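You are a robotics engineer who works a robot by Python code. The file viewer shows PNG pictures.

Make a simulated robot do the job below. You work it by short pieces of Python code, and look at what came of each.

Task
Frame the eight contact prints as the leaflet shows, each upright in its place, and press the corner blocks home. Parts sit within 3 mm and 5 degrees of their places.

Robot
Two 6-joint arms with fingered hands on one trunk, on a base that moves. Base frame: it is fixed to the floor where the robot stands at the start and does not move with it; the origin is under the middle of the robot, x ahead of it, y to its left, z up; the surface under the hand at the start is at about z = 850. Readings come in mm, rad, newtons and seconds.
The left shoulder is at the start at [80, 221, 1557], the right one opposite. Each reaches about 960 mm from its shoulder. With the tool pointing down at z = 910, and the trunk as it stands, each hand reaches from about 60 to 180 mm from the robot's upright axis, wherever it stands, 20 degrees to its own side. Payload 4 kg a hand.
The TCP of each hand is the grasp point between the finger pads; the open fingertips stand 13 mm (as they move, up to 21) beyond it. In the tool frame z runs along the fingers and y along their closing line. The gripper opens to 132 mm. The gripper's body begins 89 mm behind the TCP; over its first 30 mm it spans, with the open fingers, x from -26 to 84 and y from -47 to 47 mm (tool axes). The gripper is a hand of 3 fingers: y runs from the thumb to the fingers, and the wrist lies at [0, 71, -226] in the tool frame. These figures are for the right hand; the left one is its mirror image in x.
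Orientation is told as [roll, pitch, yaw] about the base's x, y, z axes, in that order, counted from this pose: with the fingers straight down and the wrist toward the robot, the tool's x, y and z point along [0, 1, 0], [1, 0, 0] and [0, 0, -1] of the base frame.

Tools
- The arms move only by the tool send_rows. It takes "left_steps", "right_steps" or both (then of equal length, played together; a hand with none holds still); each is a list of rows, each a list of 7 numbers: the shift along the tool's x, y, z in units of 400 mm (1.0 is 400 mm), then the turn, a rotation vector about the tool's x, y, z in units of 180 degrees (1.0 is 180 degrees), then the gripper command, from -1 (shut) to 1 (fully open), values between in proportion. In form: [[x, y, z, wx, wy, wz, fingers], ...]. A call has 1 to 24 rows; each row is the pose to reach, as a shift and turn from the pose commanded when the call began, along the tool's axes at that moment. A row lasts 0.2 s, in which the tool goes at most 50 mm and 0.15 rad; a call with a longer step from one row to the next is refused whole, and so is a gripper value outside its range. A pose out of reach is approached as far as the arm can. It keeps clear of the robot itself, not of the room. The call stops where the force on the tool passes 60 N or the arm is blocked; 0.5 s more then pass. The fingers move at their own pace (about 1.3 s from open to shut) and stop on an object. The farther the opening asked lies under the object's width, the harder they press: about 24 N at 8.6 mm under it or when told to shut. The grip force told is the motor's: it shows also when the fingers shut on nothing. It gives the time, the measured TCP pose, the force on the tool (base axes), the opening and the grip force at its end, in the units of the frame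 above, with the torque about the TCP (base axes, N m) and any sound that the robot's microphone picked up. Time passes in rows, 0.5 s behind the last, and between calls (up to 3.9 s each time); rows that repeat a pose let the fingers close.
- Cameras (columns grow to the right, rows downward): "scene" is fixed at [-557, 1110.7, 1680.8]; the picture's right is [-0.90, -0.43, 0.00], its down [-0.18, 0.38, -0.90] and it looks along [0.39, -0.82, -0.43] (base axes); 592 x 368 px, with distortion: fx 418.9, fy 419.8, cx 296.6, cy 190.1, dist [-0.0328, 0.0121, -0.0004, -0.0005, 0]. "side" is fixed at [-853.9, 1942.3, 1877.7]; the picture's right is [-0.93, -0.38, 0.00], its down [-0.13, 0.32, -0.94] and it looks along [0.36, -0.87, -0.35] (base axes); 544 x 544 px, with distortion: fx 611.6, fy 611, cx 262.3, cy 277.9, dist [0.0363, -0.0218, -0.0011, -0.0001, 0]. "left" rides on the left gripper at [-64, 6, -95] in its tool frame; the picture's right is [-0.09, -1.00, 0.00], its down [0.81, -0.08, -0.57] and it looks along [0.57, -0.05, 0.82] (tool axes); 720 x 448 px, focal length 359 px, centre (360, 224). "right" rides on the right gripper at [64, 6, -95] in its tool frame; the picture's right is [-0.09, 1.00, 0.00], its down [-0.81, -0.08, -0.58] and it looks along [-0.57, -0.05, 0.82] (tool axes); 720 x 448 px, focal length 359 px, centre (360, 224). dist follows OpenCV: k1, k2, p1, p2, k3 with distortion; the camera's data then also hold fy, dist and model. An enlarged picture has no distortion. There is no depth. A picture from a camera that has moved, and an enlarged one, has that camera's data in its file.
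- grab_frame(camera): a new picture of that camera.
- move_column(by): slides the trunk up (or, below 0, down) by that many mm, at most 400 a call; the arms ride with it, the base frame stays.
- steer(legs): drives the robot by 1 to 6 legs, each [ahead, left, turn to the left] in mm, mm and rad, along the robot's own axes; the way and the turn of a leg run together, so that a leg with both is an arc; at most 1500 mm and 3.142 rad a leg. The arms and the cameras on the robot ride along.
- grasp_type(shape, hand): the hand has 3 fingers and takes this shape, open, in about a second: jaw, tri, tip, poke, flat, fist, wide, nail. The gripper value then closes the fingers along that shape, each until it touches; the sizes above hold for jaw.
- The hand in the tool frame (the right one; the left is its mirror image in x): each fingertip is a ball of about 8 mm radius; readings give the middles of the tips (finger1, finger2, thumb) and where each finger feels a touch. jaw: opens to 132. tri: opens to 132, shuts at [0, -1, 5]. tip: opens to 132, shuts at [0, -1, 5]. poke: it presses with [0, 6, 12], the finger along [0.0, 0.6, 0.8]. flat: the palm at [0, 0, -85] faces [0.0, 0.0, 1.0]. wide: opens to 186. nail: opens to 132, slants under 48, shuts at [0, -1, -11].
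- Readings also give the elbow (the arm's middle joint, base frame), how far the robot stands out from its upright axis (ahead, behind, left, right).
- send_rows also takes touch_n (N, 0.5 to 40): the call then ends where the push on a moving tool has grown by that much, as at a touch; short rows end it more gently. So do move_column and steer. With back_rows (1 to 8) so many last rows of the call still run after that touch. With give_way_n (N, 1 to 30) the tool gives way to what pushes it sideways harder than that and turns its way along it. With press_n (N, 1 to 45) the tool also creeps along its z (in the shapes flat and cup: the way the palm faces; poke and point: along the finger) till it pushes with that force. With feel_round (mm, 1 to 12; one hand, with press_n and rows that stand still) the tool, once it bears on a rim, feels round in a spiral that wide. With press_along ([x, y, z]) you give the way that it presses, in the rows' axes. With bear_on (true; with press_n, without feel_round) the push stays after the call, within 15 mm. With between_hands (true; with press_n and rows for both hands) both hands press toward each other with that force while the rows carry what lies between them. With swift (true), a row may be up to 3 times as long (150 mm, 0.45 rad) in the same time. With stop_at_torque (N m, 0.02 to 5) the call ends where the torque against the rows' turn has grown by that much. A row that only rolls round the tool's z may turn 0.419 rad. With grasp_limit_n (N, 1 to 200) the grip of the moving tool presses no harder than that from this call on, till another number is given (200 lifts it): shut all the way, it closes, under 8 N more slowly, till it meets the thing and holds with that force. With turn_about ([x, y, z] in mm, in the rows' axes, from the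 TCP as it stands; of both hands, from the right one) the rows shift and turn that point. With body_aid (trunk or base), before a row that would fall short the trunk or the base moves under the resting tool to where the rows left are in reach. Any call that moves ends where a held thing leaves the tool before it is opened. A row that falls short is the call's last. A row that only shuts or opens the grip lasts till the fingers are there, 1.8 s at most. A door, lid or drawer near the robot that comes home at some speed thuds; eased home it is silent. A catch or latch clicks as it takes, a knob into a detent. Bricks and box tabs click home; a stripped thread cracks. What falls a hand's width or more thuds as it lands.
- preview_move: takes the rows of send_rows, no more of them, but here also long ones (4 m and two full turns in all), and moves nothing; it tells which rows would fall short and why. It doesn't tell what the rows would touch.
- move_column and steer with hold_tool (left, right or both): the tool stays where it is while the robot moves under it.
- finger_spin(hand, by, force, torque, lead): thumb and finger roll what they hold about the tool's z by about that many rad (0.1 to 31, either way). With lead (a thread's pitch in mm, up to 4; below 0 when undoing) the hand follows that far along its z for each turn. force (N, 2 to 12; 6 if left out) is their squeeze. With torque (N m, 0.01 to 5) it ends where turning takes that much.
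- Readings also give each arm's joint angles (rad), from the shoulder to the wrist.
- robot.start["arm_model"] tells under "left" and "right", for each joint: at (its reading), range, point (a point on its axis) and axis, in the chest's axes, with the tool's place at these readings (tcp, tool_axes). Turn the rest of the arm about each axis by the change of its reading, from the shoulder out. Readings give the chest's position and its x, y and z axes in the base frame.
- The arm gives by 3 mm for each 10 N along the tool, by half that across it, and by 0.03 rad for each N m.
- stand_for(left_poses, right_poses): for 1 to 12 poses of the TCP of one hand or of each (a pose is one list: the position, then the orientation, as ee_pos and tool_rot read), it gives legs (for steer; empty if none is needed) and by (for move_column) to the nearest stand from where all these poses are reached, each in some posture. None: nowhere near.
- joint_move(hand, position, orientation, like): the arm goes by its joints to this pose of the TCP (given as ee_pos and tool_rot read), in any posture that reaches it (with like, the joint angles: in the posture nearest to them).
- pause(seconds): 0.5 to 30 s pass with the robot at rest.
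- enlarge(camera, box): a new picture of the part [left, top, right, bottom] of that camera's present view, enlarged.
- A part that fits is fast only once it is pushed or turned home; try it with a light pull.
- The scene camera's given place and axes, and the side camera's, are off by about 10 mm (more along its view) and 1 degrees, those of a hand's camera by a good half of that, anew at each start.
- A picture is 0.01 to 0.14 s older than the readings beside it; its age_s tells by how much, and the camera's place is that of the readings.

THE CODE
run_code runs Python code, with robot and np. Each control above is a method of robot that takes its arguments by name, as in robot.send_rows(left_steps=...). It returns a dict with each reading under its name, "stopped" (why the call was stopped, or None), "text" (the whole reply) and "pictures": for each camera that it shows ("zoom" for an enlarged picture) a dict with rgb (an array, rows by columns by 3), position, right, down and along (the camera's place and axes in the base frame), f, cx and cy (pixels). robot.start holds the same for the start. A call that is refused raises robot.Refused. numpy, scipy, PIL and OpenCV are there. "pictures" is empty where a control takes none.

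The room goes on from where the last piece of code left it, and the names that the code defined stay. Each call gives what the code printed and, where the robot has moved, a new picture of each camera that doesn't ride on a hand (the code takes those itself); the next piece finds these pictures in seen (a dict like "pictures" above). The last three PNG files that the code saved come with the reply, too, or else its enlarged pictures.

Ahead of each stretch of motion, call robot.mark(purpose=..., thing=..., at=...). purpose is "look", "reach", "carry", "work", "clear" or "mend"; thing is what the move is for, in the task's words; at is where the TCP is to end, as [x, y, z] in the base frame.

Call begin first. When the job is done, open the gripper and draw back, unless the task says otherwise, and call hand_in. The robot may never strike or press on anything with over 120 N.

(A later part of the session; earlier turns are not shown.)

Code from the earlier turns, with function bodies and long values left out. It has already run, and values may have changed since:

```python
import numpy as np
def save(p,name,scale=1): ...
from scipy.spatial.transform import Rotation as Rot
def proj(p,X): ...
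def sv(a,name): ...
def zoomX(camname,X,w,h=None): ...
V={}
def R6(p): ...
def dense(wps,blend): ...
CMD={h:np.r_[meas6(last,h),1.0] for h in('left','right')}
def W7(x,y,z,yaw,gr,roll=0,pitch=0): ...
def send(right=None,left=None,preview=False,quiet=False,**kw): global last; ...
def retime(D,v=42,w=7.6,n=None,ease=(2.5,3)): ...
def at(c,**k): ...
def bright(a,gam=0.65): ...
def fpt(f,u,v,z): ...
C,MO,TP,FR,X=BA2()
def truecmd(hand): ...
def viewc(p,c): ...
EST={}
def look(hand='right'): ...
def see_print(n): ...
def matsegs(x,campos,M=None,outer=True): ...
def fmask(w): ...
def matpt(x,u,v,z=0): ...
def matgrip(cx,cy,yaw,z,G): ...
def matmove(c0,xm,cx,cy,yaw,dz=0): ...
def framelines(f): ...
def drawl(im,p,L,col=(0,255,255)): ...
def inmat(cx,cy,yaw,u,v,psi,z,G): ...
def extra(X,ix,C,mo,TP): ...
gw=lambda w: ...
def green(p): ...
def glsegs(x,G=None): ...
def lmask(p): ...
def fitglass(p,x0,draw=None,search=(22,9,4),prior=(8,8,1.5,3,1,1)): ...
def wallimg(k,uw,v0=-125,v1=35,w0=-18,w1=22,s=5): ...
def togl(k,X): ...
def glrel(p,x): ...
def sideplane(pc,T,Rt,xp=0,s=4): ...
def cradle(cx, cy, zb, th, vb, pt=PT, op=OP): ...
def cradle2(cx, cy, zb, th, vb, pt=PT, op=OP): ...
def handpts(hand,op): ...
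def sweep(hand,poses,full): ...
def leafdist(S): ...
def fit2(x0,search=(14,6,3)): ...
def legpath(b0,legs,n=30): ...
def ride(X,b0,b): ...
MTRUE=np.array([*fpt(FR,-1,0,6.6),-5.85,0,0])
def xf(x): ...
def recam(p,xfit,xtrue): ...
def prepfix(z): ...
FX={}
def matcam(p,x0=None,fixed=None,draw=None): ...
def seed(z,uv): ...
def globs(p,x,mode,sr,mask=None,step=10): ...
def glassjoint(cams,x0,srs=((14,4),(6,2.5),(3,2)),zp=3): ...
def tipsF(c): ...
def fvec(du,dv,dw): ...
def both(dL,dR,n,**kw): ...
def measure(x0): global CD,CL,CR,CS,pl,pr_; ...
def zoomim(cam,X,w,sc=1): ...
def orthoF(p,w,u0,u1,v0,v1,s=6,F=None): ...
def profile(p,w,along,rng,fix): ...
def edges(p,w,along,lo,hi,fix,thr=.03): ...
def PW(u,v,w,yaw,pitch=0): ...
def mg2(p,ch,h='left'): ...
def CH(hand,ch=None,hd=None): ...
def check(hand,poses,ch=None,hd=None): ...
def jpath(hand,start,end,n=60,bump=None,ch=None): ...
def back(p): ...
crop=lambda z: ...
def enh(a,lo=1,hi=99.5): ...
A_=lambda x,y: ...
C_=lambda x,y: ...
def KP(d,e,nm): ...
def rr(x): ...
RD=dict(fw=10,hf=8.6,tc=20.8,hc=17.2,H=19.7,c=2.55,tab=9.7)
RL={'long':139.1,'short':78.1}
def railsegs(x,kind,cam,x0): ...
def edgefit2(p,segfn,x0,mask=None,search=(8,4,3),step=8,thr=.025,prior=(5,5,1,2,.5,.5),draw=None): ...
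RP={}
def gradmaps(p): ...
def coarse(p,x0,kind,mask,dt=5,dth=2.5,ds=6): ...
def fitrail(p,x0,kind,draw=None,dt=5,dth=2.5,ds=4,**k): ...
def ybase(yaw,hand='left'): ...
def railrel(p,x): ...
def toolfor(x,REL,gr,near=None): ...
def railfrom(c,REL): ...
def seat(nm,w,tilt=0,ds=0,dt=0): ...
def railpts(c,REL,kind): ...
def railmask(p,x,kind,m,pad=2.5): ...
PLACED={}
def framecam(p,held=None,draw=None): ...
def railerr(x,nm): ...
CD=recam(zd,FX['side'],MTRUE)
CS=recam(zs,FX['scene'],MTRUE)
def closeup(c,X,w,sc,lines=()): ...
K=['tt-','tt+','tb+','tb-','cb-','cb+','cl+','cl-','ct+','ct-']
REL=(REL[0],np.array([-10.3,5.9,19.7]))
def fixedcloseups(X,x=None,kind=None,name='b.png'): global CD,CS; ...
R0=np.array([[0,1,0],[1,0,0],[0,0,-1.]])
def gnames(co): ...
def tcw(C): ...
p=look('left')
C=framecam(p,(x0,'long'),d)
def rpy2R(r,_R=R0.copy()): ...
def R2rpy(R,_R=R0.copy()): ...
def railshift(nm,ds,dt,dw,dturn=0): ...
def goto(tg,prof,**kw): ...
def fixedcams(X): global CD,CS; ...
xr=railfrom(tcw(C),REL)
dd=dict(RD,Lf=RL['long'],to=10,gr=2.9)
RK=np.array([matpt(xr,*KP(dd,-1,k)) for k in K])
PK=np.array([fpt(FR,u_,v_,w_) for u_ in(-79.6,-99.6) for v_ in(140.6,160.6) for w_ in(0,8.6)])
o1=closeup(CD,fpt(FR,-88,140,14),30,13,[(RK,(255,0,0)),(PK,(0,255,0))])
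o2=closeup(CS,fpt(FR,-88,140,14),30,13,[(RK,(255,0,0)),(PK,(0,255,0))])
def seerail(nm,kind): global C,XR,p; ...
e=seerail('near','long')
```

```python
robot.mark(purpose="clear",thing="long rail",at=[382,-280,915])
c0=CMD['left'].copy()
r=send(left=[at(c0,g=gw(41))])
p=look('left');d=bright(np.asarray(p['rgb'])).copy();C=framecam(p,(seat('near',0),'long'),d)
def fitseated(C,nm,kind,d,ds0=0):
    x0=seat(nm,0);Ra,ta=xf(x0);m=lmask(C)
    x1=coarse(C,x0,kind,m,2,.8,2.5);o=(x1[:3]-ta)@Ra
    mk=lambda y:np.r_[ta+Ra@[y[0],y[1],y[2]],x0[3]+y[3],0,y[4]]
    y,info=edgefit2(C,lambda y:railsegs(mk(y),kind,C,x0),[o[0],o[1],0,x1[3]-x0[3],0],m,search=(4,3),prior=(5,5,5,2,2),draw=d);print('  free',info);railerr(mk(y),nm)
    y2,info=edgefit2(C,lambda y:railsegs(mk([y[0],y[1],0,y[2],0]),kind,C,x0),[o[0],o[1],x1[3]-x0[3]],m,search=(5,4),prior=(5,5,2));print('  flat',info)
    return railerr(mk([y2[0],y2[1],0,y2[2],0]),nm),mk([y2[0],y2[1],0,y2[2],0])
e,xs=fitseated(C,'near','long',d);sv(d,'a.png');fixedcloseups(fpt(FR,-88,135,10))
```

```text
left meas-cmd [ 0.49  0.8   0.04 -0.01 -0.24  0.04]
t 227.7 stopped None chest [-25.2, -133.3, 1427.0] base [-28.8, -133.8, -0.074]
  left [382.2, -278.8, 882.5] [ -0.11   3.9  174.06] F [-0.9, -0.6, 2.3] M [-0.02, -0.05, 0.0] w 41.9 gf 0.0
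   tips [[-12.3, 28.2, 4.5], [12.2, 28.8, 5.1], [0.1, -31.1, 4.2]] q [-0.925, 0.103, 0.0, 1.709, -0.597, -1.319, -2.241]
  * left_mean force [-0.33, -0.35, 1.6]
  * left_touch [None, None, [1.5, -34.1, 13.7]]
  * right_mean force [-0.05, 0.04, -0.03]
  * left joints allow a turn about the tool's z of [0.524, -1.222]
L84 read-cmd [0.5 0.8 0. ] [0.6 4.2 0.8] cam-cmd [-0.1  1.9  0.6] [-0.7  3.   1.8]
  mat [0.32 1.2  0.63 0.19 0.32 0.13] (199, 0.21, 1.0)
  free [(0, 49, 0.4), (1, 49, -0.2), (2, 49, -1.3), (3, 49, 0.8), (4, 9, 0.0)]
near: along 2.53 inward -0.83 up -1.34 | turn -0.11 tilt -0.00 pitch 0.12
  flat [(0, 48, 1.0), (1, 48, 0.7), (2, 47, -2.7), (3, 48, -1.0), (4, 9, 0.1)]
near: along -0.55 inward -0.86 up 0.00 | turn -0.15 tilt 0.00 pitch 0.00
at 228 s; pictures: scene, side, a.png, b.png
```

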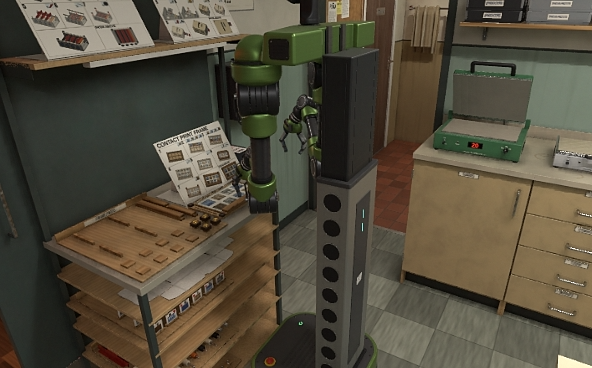

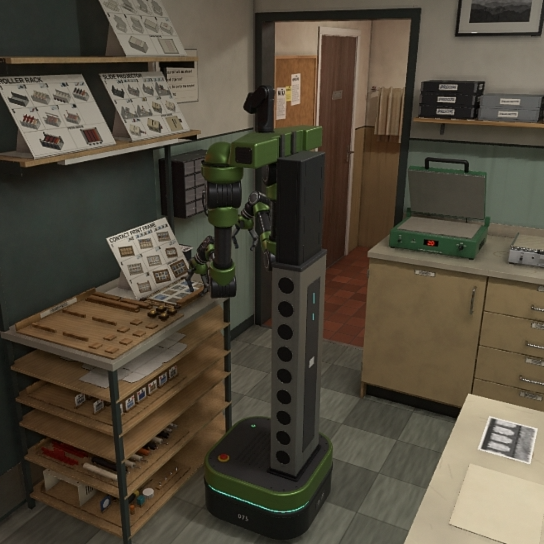

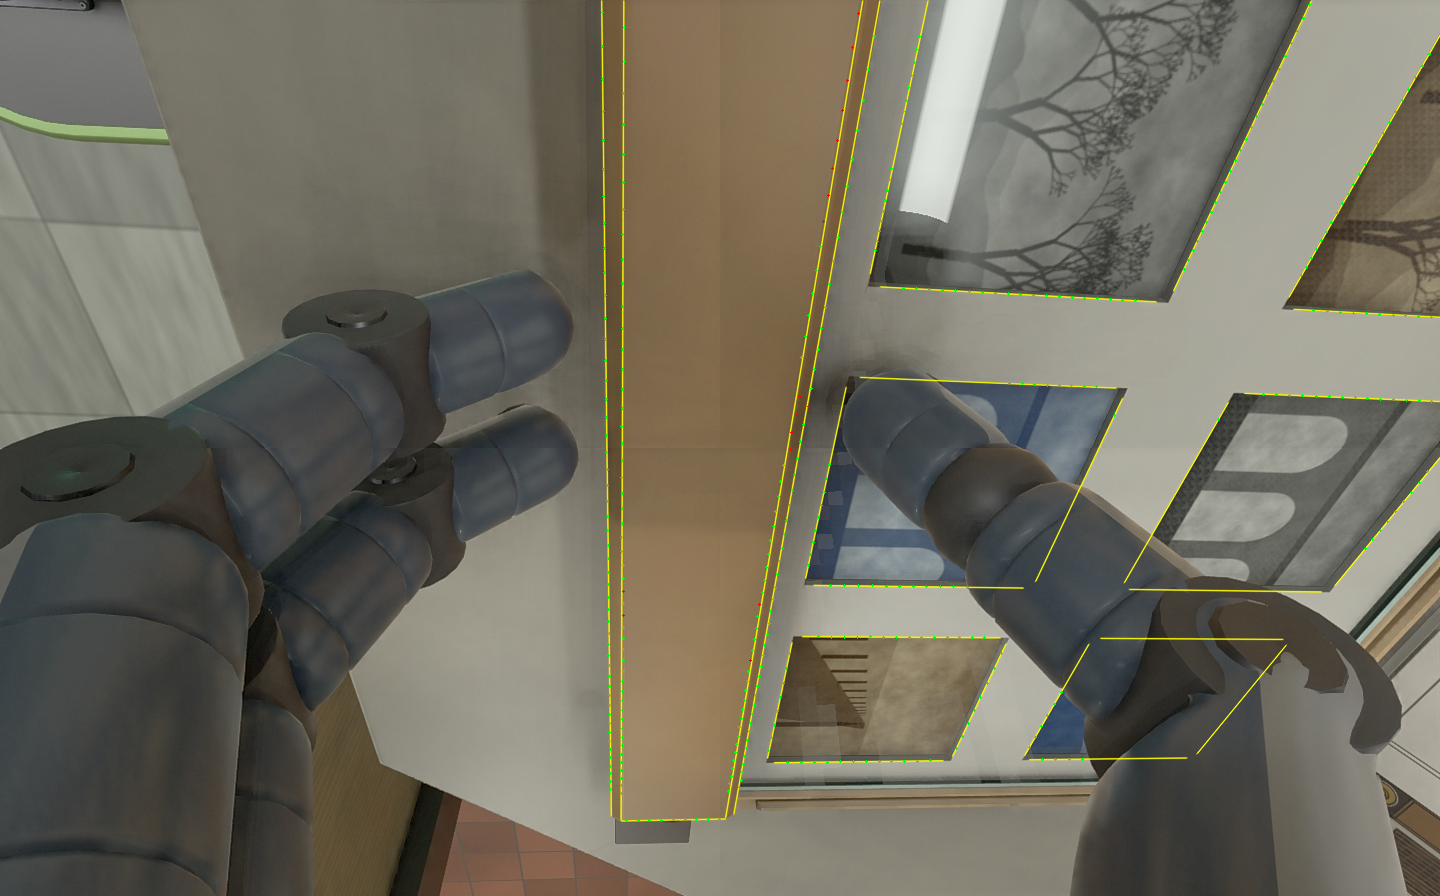

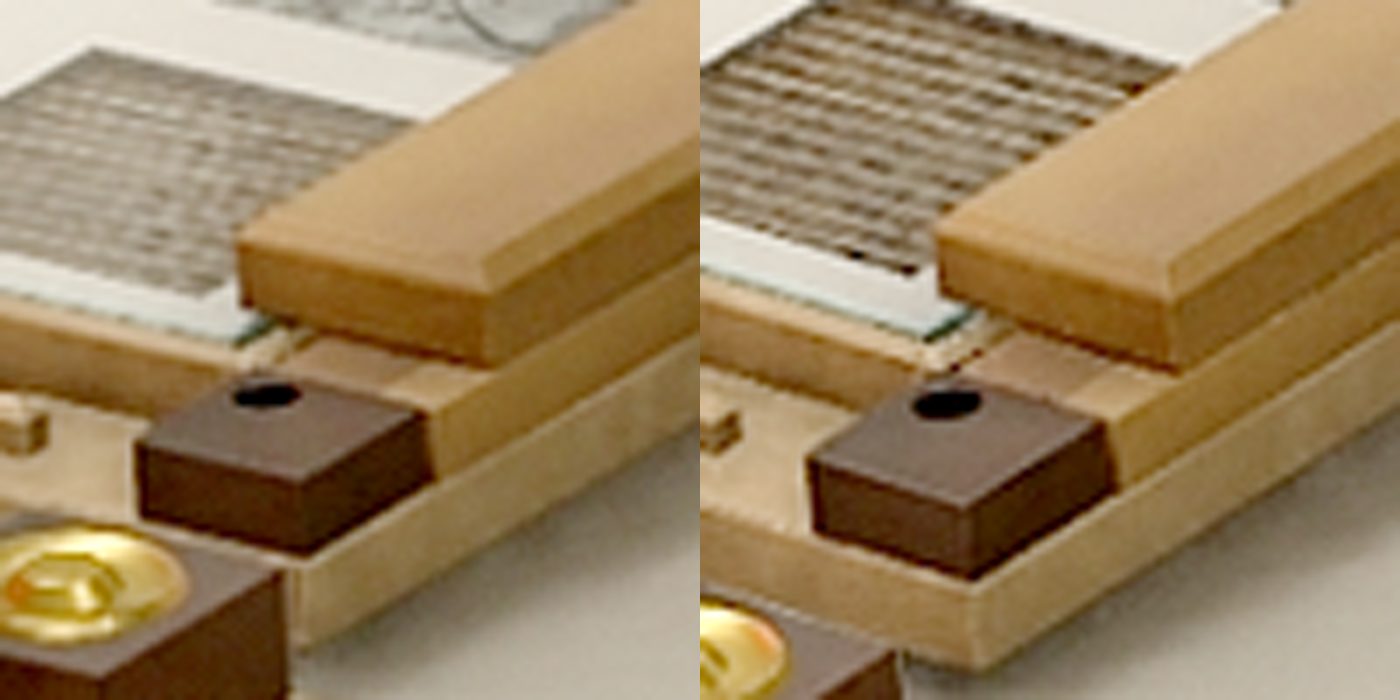

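```python
RD.update(tc=20.7,c=2.7,hc=17.0);PLACED['near']=(xs,'long')
xb=RP['B'].copy();xb[2]=860;xb[4:]=0
# finger ball centre is 27.5 from the TCP at this opening
X=matpt(xb,-3,25.75-27.6,31+4.7);tg=W7(*X,xb[3]-270,gw(40));print(np.round(tg,1))
c0=CMD['left'].copy()
D=dense([c0,at(c0,z=922),at(c0,x=450,y=-120,z=928,yaw=-150,pitch=2),at(tg,x=630,y=-35,z=920,yaw=-98),tg],[22,90,22]);pr=retime(D,v=42,w=8,ease=(3,4))
S=sweep('left',pr,186);wr=np.array([c[:3]+R6(c)@[0,71,-226.] for c in pr])
print(len(pr),check('left',pr),'leaflet',np.round(leafdist(S).min(1)),'wrist',np.round(leafdist(wr)),'zmin',np.round(S[...,2].min(1)))
if leafdist(S).min()>30 and leafdist(wr).min()>85:
    robot.mark(purpose="reach",thing="long rail",at=[float(X[0]),float(X[1]+12),881.])
    r=send(left=pr)
    p=look('left');d=bright(np.asarray(p['rgb'])).copy()
    xb,info=fitrail(p,xb,'long',d,dt=3,dth=1,ds=5,prior=(5,5,3,2,.1,.1),search=(5,4,3));print(np.round(xb,2),info);railrel(p,xb);sv(d,'a.png')
    save(zoomX('side',[660,-80,980],110),'b.png',2)
```

```text
[663.7 -34.5 895.7   0.    0.  -94.8  -0.6]
17 0.69/1.71 0.64/1.76 0.57/1.82 0.52/1.84 0.48/1.86 0.44/1.86 0.4/1.84 0.37/1.79 0.34/1.72 0.3/1.64 0.28/1.53 0.25/1.41 0.23/1.28 0.23/1.13 0.27/0.95 0.32/0.83 0.34/0.78 leaflet [170. 173. 170. 161. 153. 142. 130. 121. 115. 102.  78.  60.  55.  48.  48.  50.  51.] wrist [380. 389. 389. 377. 365. 349. 329. 307. 281. 254. 224. 195. 166. 140. 115. 101.  96.] zmin [873. 893. 907. 909. 910. 911. 912. 912. 912. 911. 910. 909. 908. 905. 894. 886. 883.]
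left meas-cmd [ 0.15  1.08 -0.4  -0.11  0.23 -0.13]
t 231.5 stopped None chest [-23.2, -133.0, 1427.4] base [-28.8, -133.8, -0.074]
  left [663.8, -33.4, 895.3] [ -0.11   0.23 -94.88] F [-0.2, 0.3, -0.1] M [0.04, -0.01, 0.0] w 40.4 gf 0.1
   tips [[-12.3, 28.2, 4.5], [12.2, 28.8, 5.1], [0.4, -29.5, 3.8]] q [-0.23, 0.712, 0.0, 0.834, -0.688, -1.693, -1.384]
  * left joints allow a turn about the tool's z of [1.571, -0.524]
L85 read-cmd [ 0.1  1.1 -0.4] [ 4.2  1.7 -2.2] cam-cmd [ 0.2  2.8 -0.4] [ 3.3  0.9 -0.1]
[657.62 -35.11 860.73 175.24  -0.03   0.02] [(0, 40, -0.4), (1, 36, 0.0), (2, 39, 0.4), (3, 29, -0.6), (5, 9, -0.0)]
tips in rail frame [[6.3, 25.3, 30.1], [-18.2, 25.9, 29.4], [-6.4, -32.4, 30.9]] rail in tool [-5.93  2.98 34.63] s axis [-1.      0.0009  0.0018] t axis [ 0.0009  1.     -0.0026]
at 232 s; pictures: scene, side, a.png, b.png
```

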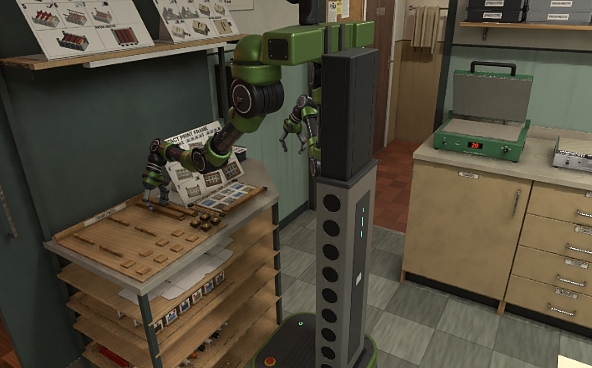

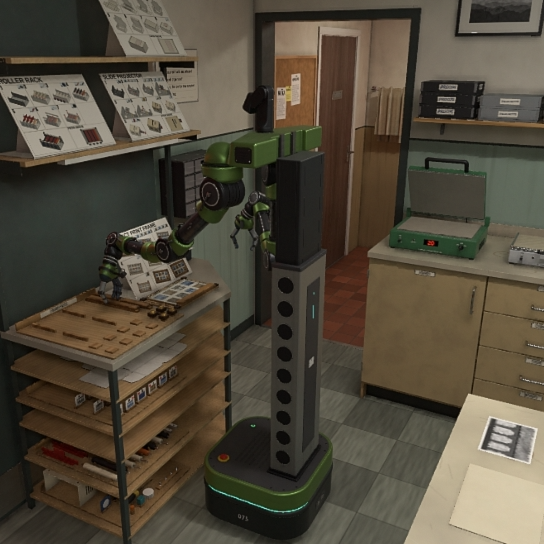

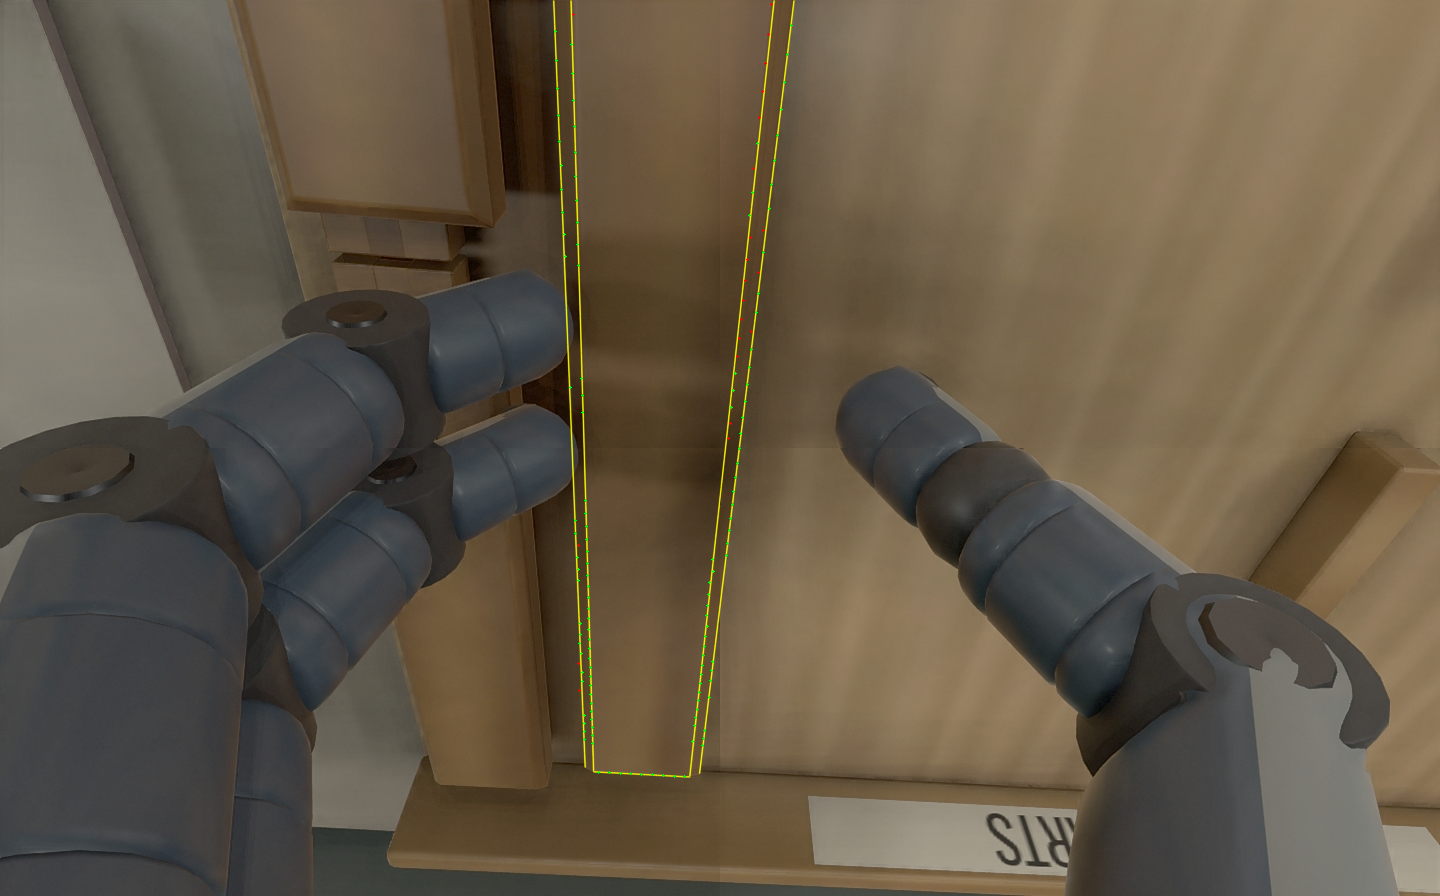

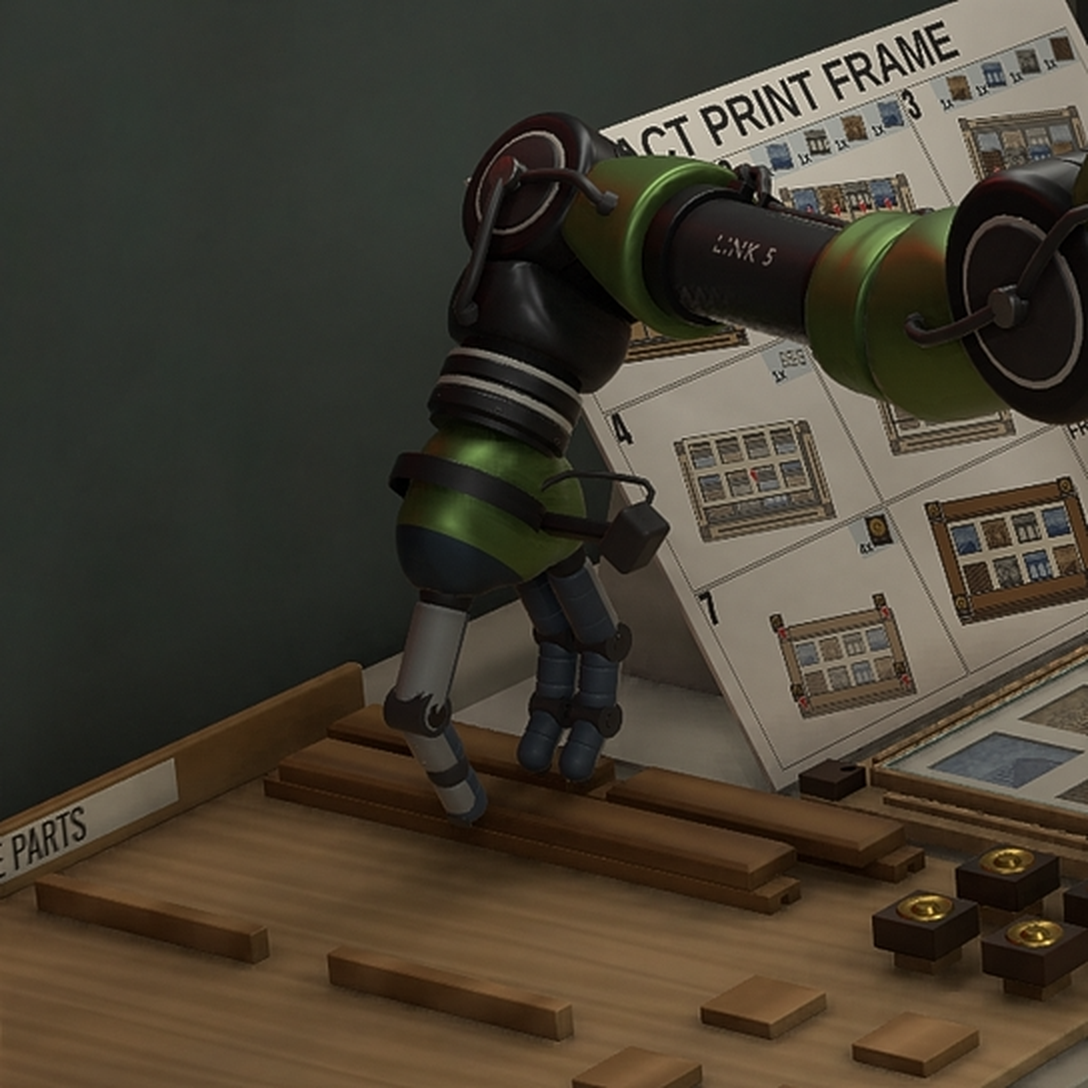

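```python
c0=CMD['left'].copy();Rb=xf(np.r_[xb[:4],0,0])[0]
dl=[(0,.2,-4),(0,.2,-6.3),(0,-2,-6.4),(0,-8,-6.4),(0,-14,-6.4),(0,-17.3,-6.4),(0,-17.3,-6.4),(2,-13.5,-6.4),(4,-10.5,-8.5),(5,-9.7,-12),(5,-9.5,-13.5)]
pr=[np.r_[c0[:3]+Rb@v_,c0[3:]] for v_ in np.array(dl,float)]
r=send(left=pr,touch_n=6)
if r['stopped']:truecmd('left')
p=look('left');d=bright(np.asarray(p['rgb'])).copy();x0=xb.copy();x0[:3]+=Rb@[0,-16,0]
xb2,info=fitrail(p,x0,'long',d,dt=4,dth=2.5,ds=5,prior=(5,5,3,2,.1,.1),search=(5,4,3));print(np.round(xb2,2),info);railrel(p,xb2);sv(d,'a.png')
```

```text
left meas-cmd [-0.56  0.8   0.1   0.    0.23 -0.24]
t 234.1 stopped None chest [-23.2, -132.9, 1427.4] base [-28.8, -133.8, -0.074]
  left [658.9, -23.8, 882.3] [  0.     0.23 -95.  ] F [0.0, -0.1, -0.2] M [-0.04, -0.03, 0.04] w 40.4 gf 0.1
   tips [[-12.3, 28.2, 4.5], [12.2, 28.8, 5.1], [0.4, -29.5, 3.8]] q [-0.218, 0.688, 0.0, 0.838, -0.688, -1.667, -1.379]
  * left joints allow a turn about the tool's z of [1.571, -0.524]
L86 read-cmd [-0.6  0.8  0.1] [ 4.  -0.3 -4.2] cam-cmd [ 0.6  1.6 -1.8] [ 3.3 -3.8 -2.6]
[658.3  -19.88 860.6  178.01  -0.11  -0.12] [(0, 43, -0.9), (1, 51, 0.1), (2, 51, 0.5), (3, 44, -0.6), (5, 9, 0.0)]
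tips in rail frame [[12.5, 31.1, 16.3], [-12.0, 32.9, 15.8], [-3.2, -25.9, 17.1]] rail in tool [-1.51 -3.44 20.87] s axis [-0.9987  0.0513 -0.0039] t axis [ 0.0513  0.9987 -0.0013]
at 234 s; pictures: scene, side, a.png
```

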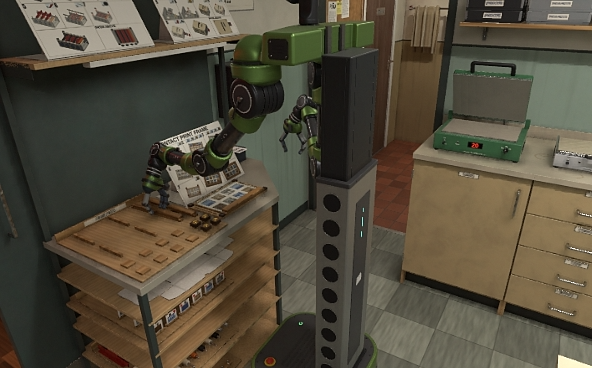

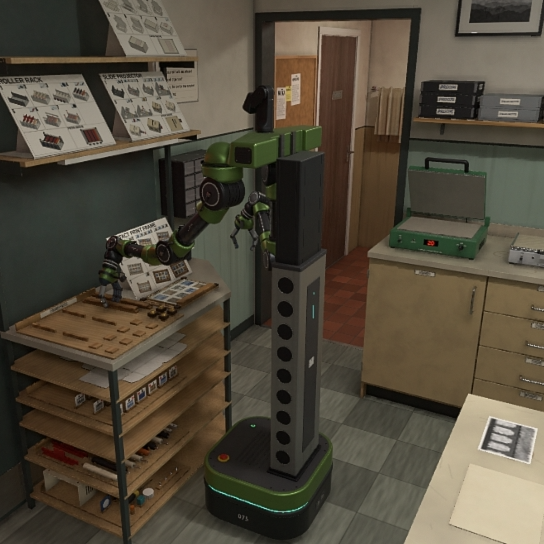

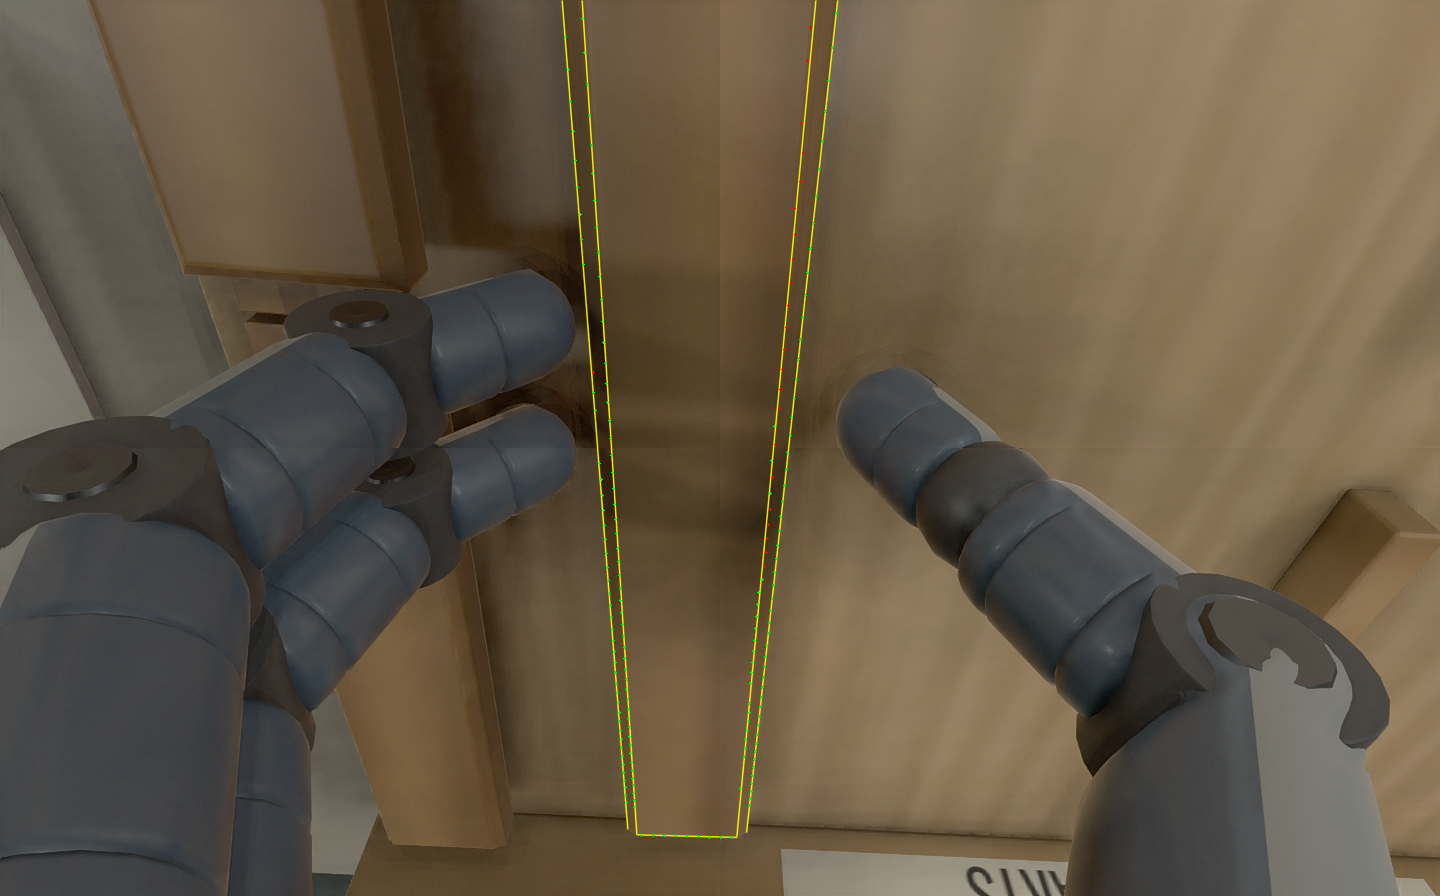

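```python
c0=CMD['left'].copy()
r=send(left=[at(c0,g=gw(21))])
p=look('left');d=bright(np.asarray(p['rgb'])).copy();x0=xb2.copy();x0[3]=176.2;x0[1]+=1.2
xb3,info=fitrail(p,x0,'long',d,dt=3,dth=2.5,ds=4,prior=(5,5,3,2,.1,.1),search=(5,4,3));print(np.round(xb3,2),info);REL=railrel(p,xb3);sv(d,'a.png')
# thumb knuckle against the leaflet at the seat
def leafn(X):
    A0=np.array([603,-138,857.]);e_=np.array([560,-555,857.])-A0;e_/=np.linalg.norm(e_);n0=np.cross([0,0,1],e_);n=np.sin(np.radians(30))*np.array([0,0,1])-np.cos(np.radians(30))*n0
    return (np.array(X)-A0)@n
for tilt,w_ in((0,3),(2,2)):
    tg=toolfor(seat('far',w_,tilt),REL,0,-185);print(tilt,np.round(tg,1),'knuckle',[round(leafn(tg[:3]+R6(tg)@[0,y_,-44])-11,1) for y_ in(-55,-58)],'nail w',round((tg[:3]+R6(tg)@[0,23,14.9])[2]-861.9,1))
p84=viewc(V['L84'],V['L84']['est']);p83=viewc(V['L83'],V['L83']['est'])
sv(bright(np.vstack([sideplane(q,q['Tt'],q['Rtt'],-11)[150:] for q in(p83,p84)]),.5),'b.png')
```

```text
left meas-cmd [-0.46  0.8   0.    0.    0.23 -0.24]
t 235.5 stopped None chest [-23.1, -132.9, 1427.4] base [-28.8, -133.8, -0.074]
  left [659.0, -23.8, 882.2] [  0.     0.23 -95.  ] F [0.0, -0.2, 0.2] M [0.01, -0.03, 0.03] w 28.1 gf 15.7
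   tips [[-11.6, 22.4, 5.5], [12.0, 20.4, 5.1], [-0.2, -21.2, 3.7]] q [-0.218, 0.688, 0.0, 0.836, -0.688, -1.667, -1.379]
  * left_mean force [0.07, -0.02, -0.05]
  * left_touch [[-12.0, 15.6, 5.0], [10.8, 15.1, 4.9], [0.0, -14.3, 5.0]]
  * right_mean force [0.02, 0.12, 0.01]
  * left joints allow a turn about the tool's z of [1.571, -0.524]
L87 read-cmd [-0.5  0.8  0. ] [ 4.  -0.3 -4.2] cam-cmd [ 0.7  1.6 -1.9] [ 3.  -4.1 -2.7]
[658.47 -18.47 860.8  177.09  -0.11  -0.17] [(0, 32, -1.4), (1, 44, 0.2), (2, 40, 0.4), (3, 36, -0.5), (5, 9, 0.0)]
tips in rail frame [[11.1, 26.9, 15.0], [-12.6, 25.8, 15.5], [-1.9, -16.2, 16.9]] rail in tool [-1.57 -4.88 20.54] s axis [-0.9994  0.0353 -0.0048] t axis [ 0.0353  0.9994 -0.0013]
0 [ 551.7 -287.8  885.4    0.3    0.1 -187.8    0. ] knuckle [np.float64(8.6), np.float64(6.0)] nail w 8.6
2 [ 552.4 -287.8  884.6    0.3   -1.9 -187.8    0. ] knuckle [np.float64(5.3), np.float64(2.6)] nail w 8.6
at 236 s; pictures: scene, side, a.png, b.png
```

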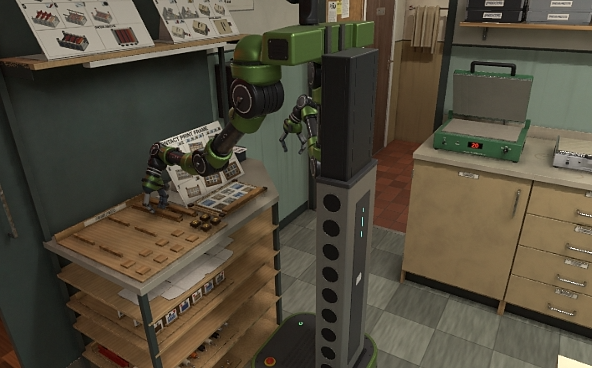

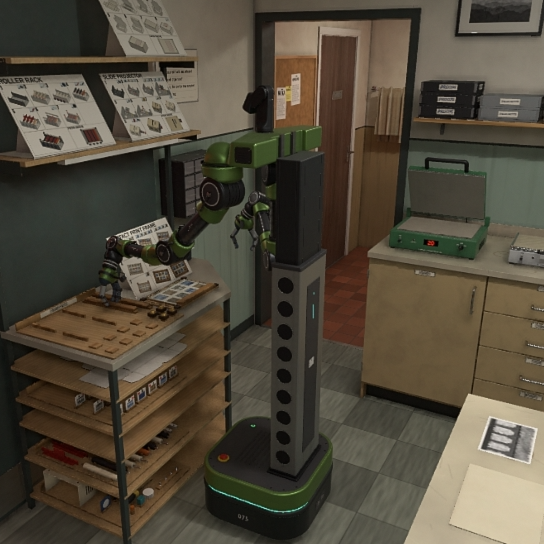

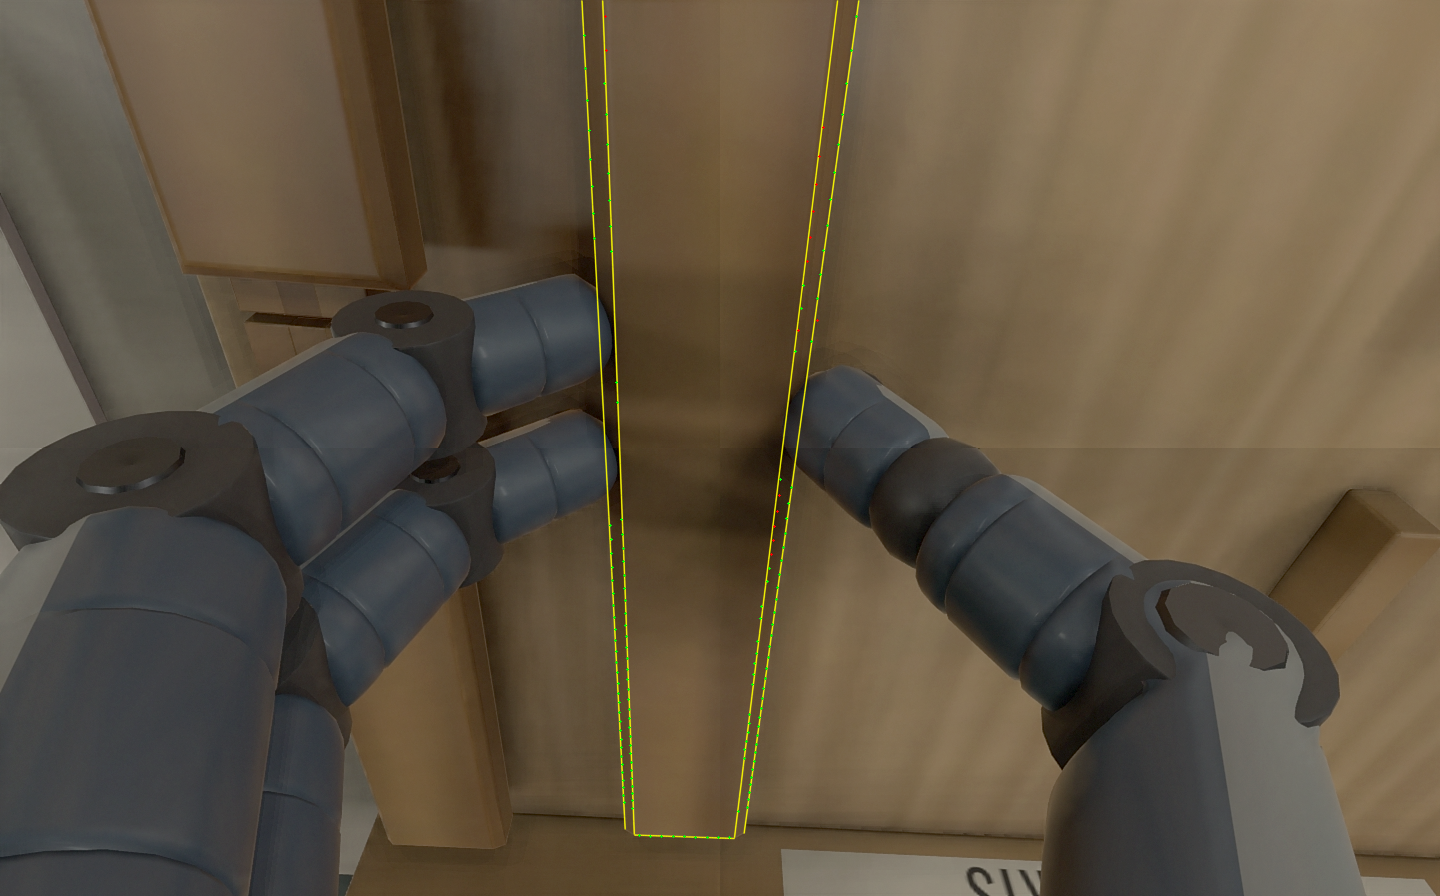

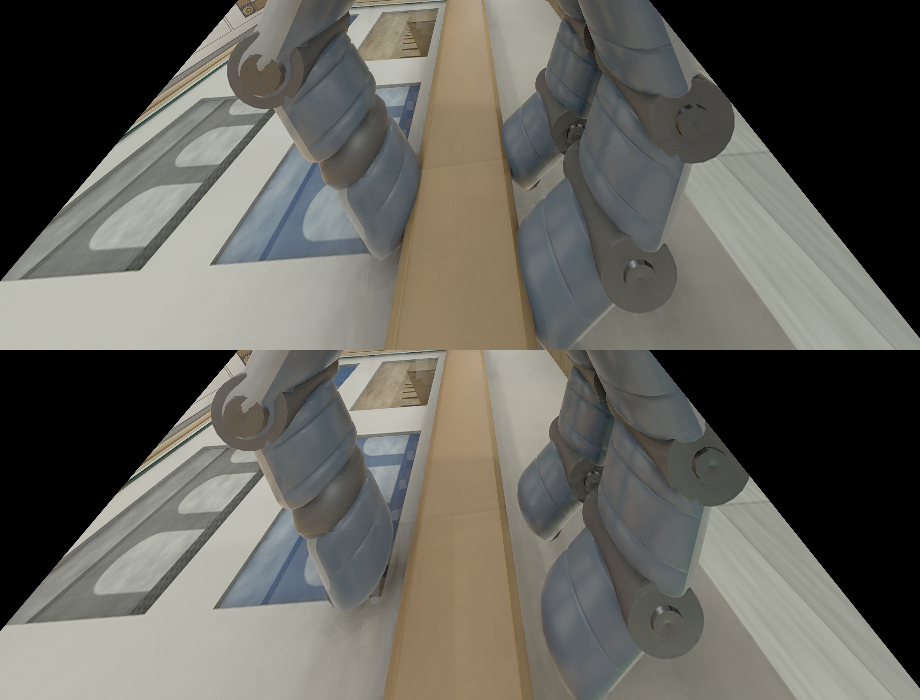

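```python
def handpts(hand,op):
    s=1 if hand=='right' else -1;y=op/2+8;k=46+op*.25
    P_=[(x,y+3,15) for x in(-16,16)]+[(0,-y-3,14)]+[(x,k+10,-42) for x in(-22,22)]+[(x,-k-6,-42) for x in(-10,10)]+[(s*84,yy,zz) for yy in(-15,25) for zz in(-85,-120)]+[(x,yy,-105) for x in(-30,30) for yy in(-47,60)]
    return np.array(P_,float)
tg=toolfor(seat('far',14,3),REL,CMD['left'][6],-185);print(np.round(tg,1))
c0=CMD['left'].copy()
D=dense([c0,at(c0,z=918),at(c0,x=520,y=-25,z=922,yaw=-118),at(tg,x=465,y=-200,z=920,yaw=-175,pitch=-1),at(tg,x=535,y=-283,z=914),tg],[22,70,70,14]);pr=retime(D,v=36,w=7.5,ease=(4,4))
RS=np.array([railpts(c,REL,'long') for c in pr]);S=sweep('left',pr,186)
print(len(pr),check('left',pr));print('leaflet rail',np.round(leafdist(RS).min(1)),'hand',np.round(leafdist(S).min(1)),'zmin',np.round(RS[...,2].min(1)))
if len(pr)<=24 and leafdist(RS)[:-3].min()>25 and leafdist(S).min()>10:
    robot.mark(purpose="carry",thing="long rail",at=[float(v) for v in toolfor(seat('far',2,3),REL,0)[:3]])
    r=send(left=pr)
    p=look('left');d=bright(np.asarray(p['rgb'])).copy();C=framecam(p,(railfrom(EST['left'],REL),'long'),d);x0=railfrom(tcw(C),REL);railerr(x0,'far')
    x,info=fitrail(C,x0,'long',d,dt=2,dth=2.6,ds=3,prior=(5,5,3,2,.1,1),search=(5,4,3));print(info);railerr(x,'far');REL2=railrel(C,x);sv(d,'a.png')
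    save(zoomX('side',[540,-250,900],90),'b.png',2)
```

```text
[ 552.8 -287.9  896.7    0.4   -2.9 -187.8   -0.8]
20 0.34/0.81 0.31/0.87 0.26/1.01 0.23/1.21 0.23/1.4 0.25/1.55 0.28/1.65 0.31/1.71 0.35/1.74 0.4/1.75 0.44/1.76 0.48/1.76 0.53/1.75 0.58/1.71 0.58/1.64 0.53/1.52 0.49/1.39 0.47/1.29 0.48/1.22 0.48/1.2
leaflet rail [101. 101. 101.  96.  83.  56.  19.   4.  10.  23.  36.  51.  65.  76.  79.  69.  57.  43.  31.  27.] hand [ 59.  60.  56.  62.  84. 103. 109. 114. 119. 115. 111. 108. 107. 103.  92.  72.  52.  34.  22.  18.] zmin [865. 878. 895. 898. 899. 900. 900. 900. 900. 900. 900. 900. 899. 899. 897. 895. 894. 887. 878. 875.]
at 236 s; pictures: none, as the robot has not moved
```

```python
D=dense([c0,at(c0,z=918),at(c0,x=470,y=-25,z=922,yaw=-108),at(tg,x=435,y=-190,z=920,yaw=-170,pitch=-1),at(tg,x=530,y=-283,z=914),tg],[22,60,70,14]);pr=retime(D,v=38,w=7.8,ease=(4,4))
RS=np.array([railpts(c,REL,'long') for c in pr]);S=sweep('left',pr,186)
print(len(pr),check('left',pr));print('leaflet rail',np.round(leafdist(RS).min(1)),'hand',np.round(leafdist(S).min(1)),'zmin',np.round(RS[...,2].min(1)))
if len(pr)<=24 and leafdist(RS)[:-3].min()>25 and leafdist(S).min()>10:
    robot.mark(purpose="carry",thing="long rail",at=[float(v) for v in toolfor(seat('far',2,3),REL,0)[:3]])
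    r=send(left=pr)
    p=look('left');d=bright(np.asarray(p['rgb'])).copy();C=framecam(p,(railfrom(EST['left'],REL),'long'),d);x0=railfrom(tcw(C),REL);railerr(x0,'far')
    x,info=fitrail(C,x0,'long',d,dt=2,dth=2.6,ds=3,prior=(5,5,3,2,.1,1),search=(5,4,3));print(info);railerr(x,'far');REL2=railrel(C,x);sv(d,'a.png')
    save(zoomX('side',[540,-250,900],90),'b.png',2)
```

```text
21 0.34/0.81 0.3/0.87 0.24/1.03 0.19/1.23 0.15/1.41 0.12/1.57 0.12/1.7 0.15/1.79 0.19/1.83 0.24/1.84 0.3/1.85 0.35/1.85 0.41/1.84 0.47/1.81 0.53/1.76 0.6/1.67 0.56/1.54 0.5/1.41 0.47/1.3 0.48/1.23 0.48/1.2
leaflet rail [101. 102. 101.  98.  90.  80.  60.  41.  38.  44.  54.  66.  77.  87.  93.  90.  75.  62.  45.  31.  27.] hand [ 59.  60.  56.  63.  86. 114. 134. 147. 153. 157. 151. 145. 140. 134. 124. 106.  80.  57.  36.  22.  18.] zmin [866. 880. 896. 898. 899. 899. 900. 900. 900. 900. 900. 900. 900. 899. 898. 897. 895. 893. 886. 878. 875.]
left meas-cmd [-49.76 256.28  23.93  -0.21   2.8   79.66]
t 237.7 stopped stopped in row 9 (left hand): the held thing left the tool; the commanded pose is now the measured one chest [-22.6, -133.7, 1429.1] base [-28.8, -133.8, -0.074]
  left [503.0, -31.6, 920.6] [   0.17   -0.11 -108.12] F [1.2, -0.3, 0.8] M [-0.04, 0.04, -0.01] w 20.6 gf 0.0
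   tips [[-12.0, 18.4, 4.0], [11.7, 17.7, 4.6], [0.1, -18.8, 4.0]] q [-0.337, 0.197, 0.0, 1.717, -0.738, -1.89, -1.719]
  * left joints allow a turn about the tool's z of [1.396, -0.175]
  * stopped in row 9 (left hand) the held thing left the tool; the commanded pose is now the measured one
L88 read-cmd [0. 0. 0.] [0. 0. 0.] cam-cmd [ 1.   1.8 -0.3] [ 0.3 -3.1  1.9]
  mat [0.89 0.14 0.   0.14 0.01 0.07] (19, 0.06, 1.0)
far: along 254.35 inward 79.37 up 37.99 | turn 79.56 tilt 0.16 pitch 0.04
[(0, 3, 0.7), (1, 1, -0.6), (2, 3, 0.0), (3, 6, -0.6)]
far: along 257.68 inward 81.85 up 36.46 | turn 78.13 tilt 0.15 pitch -0.36
tips in rail frame [[7.8, 25.9, 17.9], [-15.9, 25.5, 17.6], [-4.7, -11.1, 18.1]] rail in tool [-4.72 -7.6  22.04] s axis [-0.9999  0.0103 -0.0119] t axis [ 0.0103  0.9999 -0.0014]
at 238 s; pictures: scene, side, a.png, b.png
```

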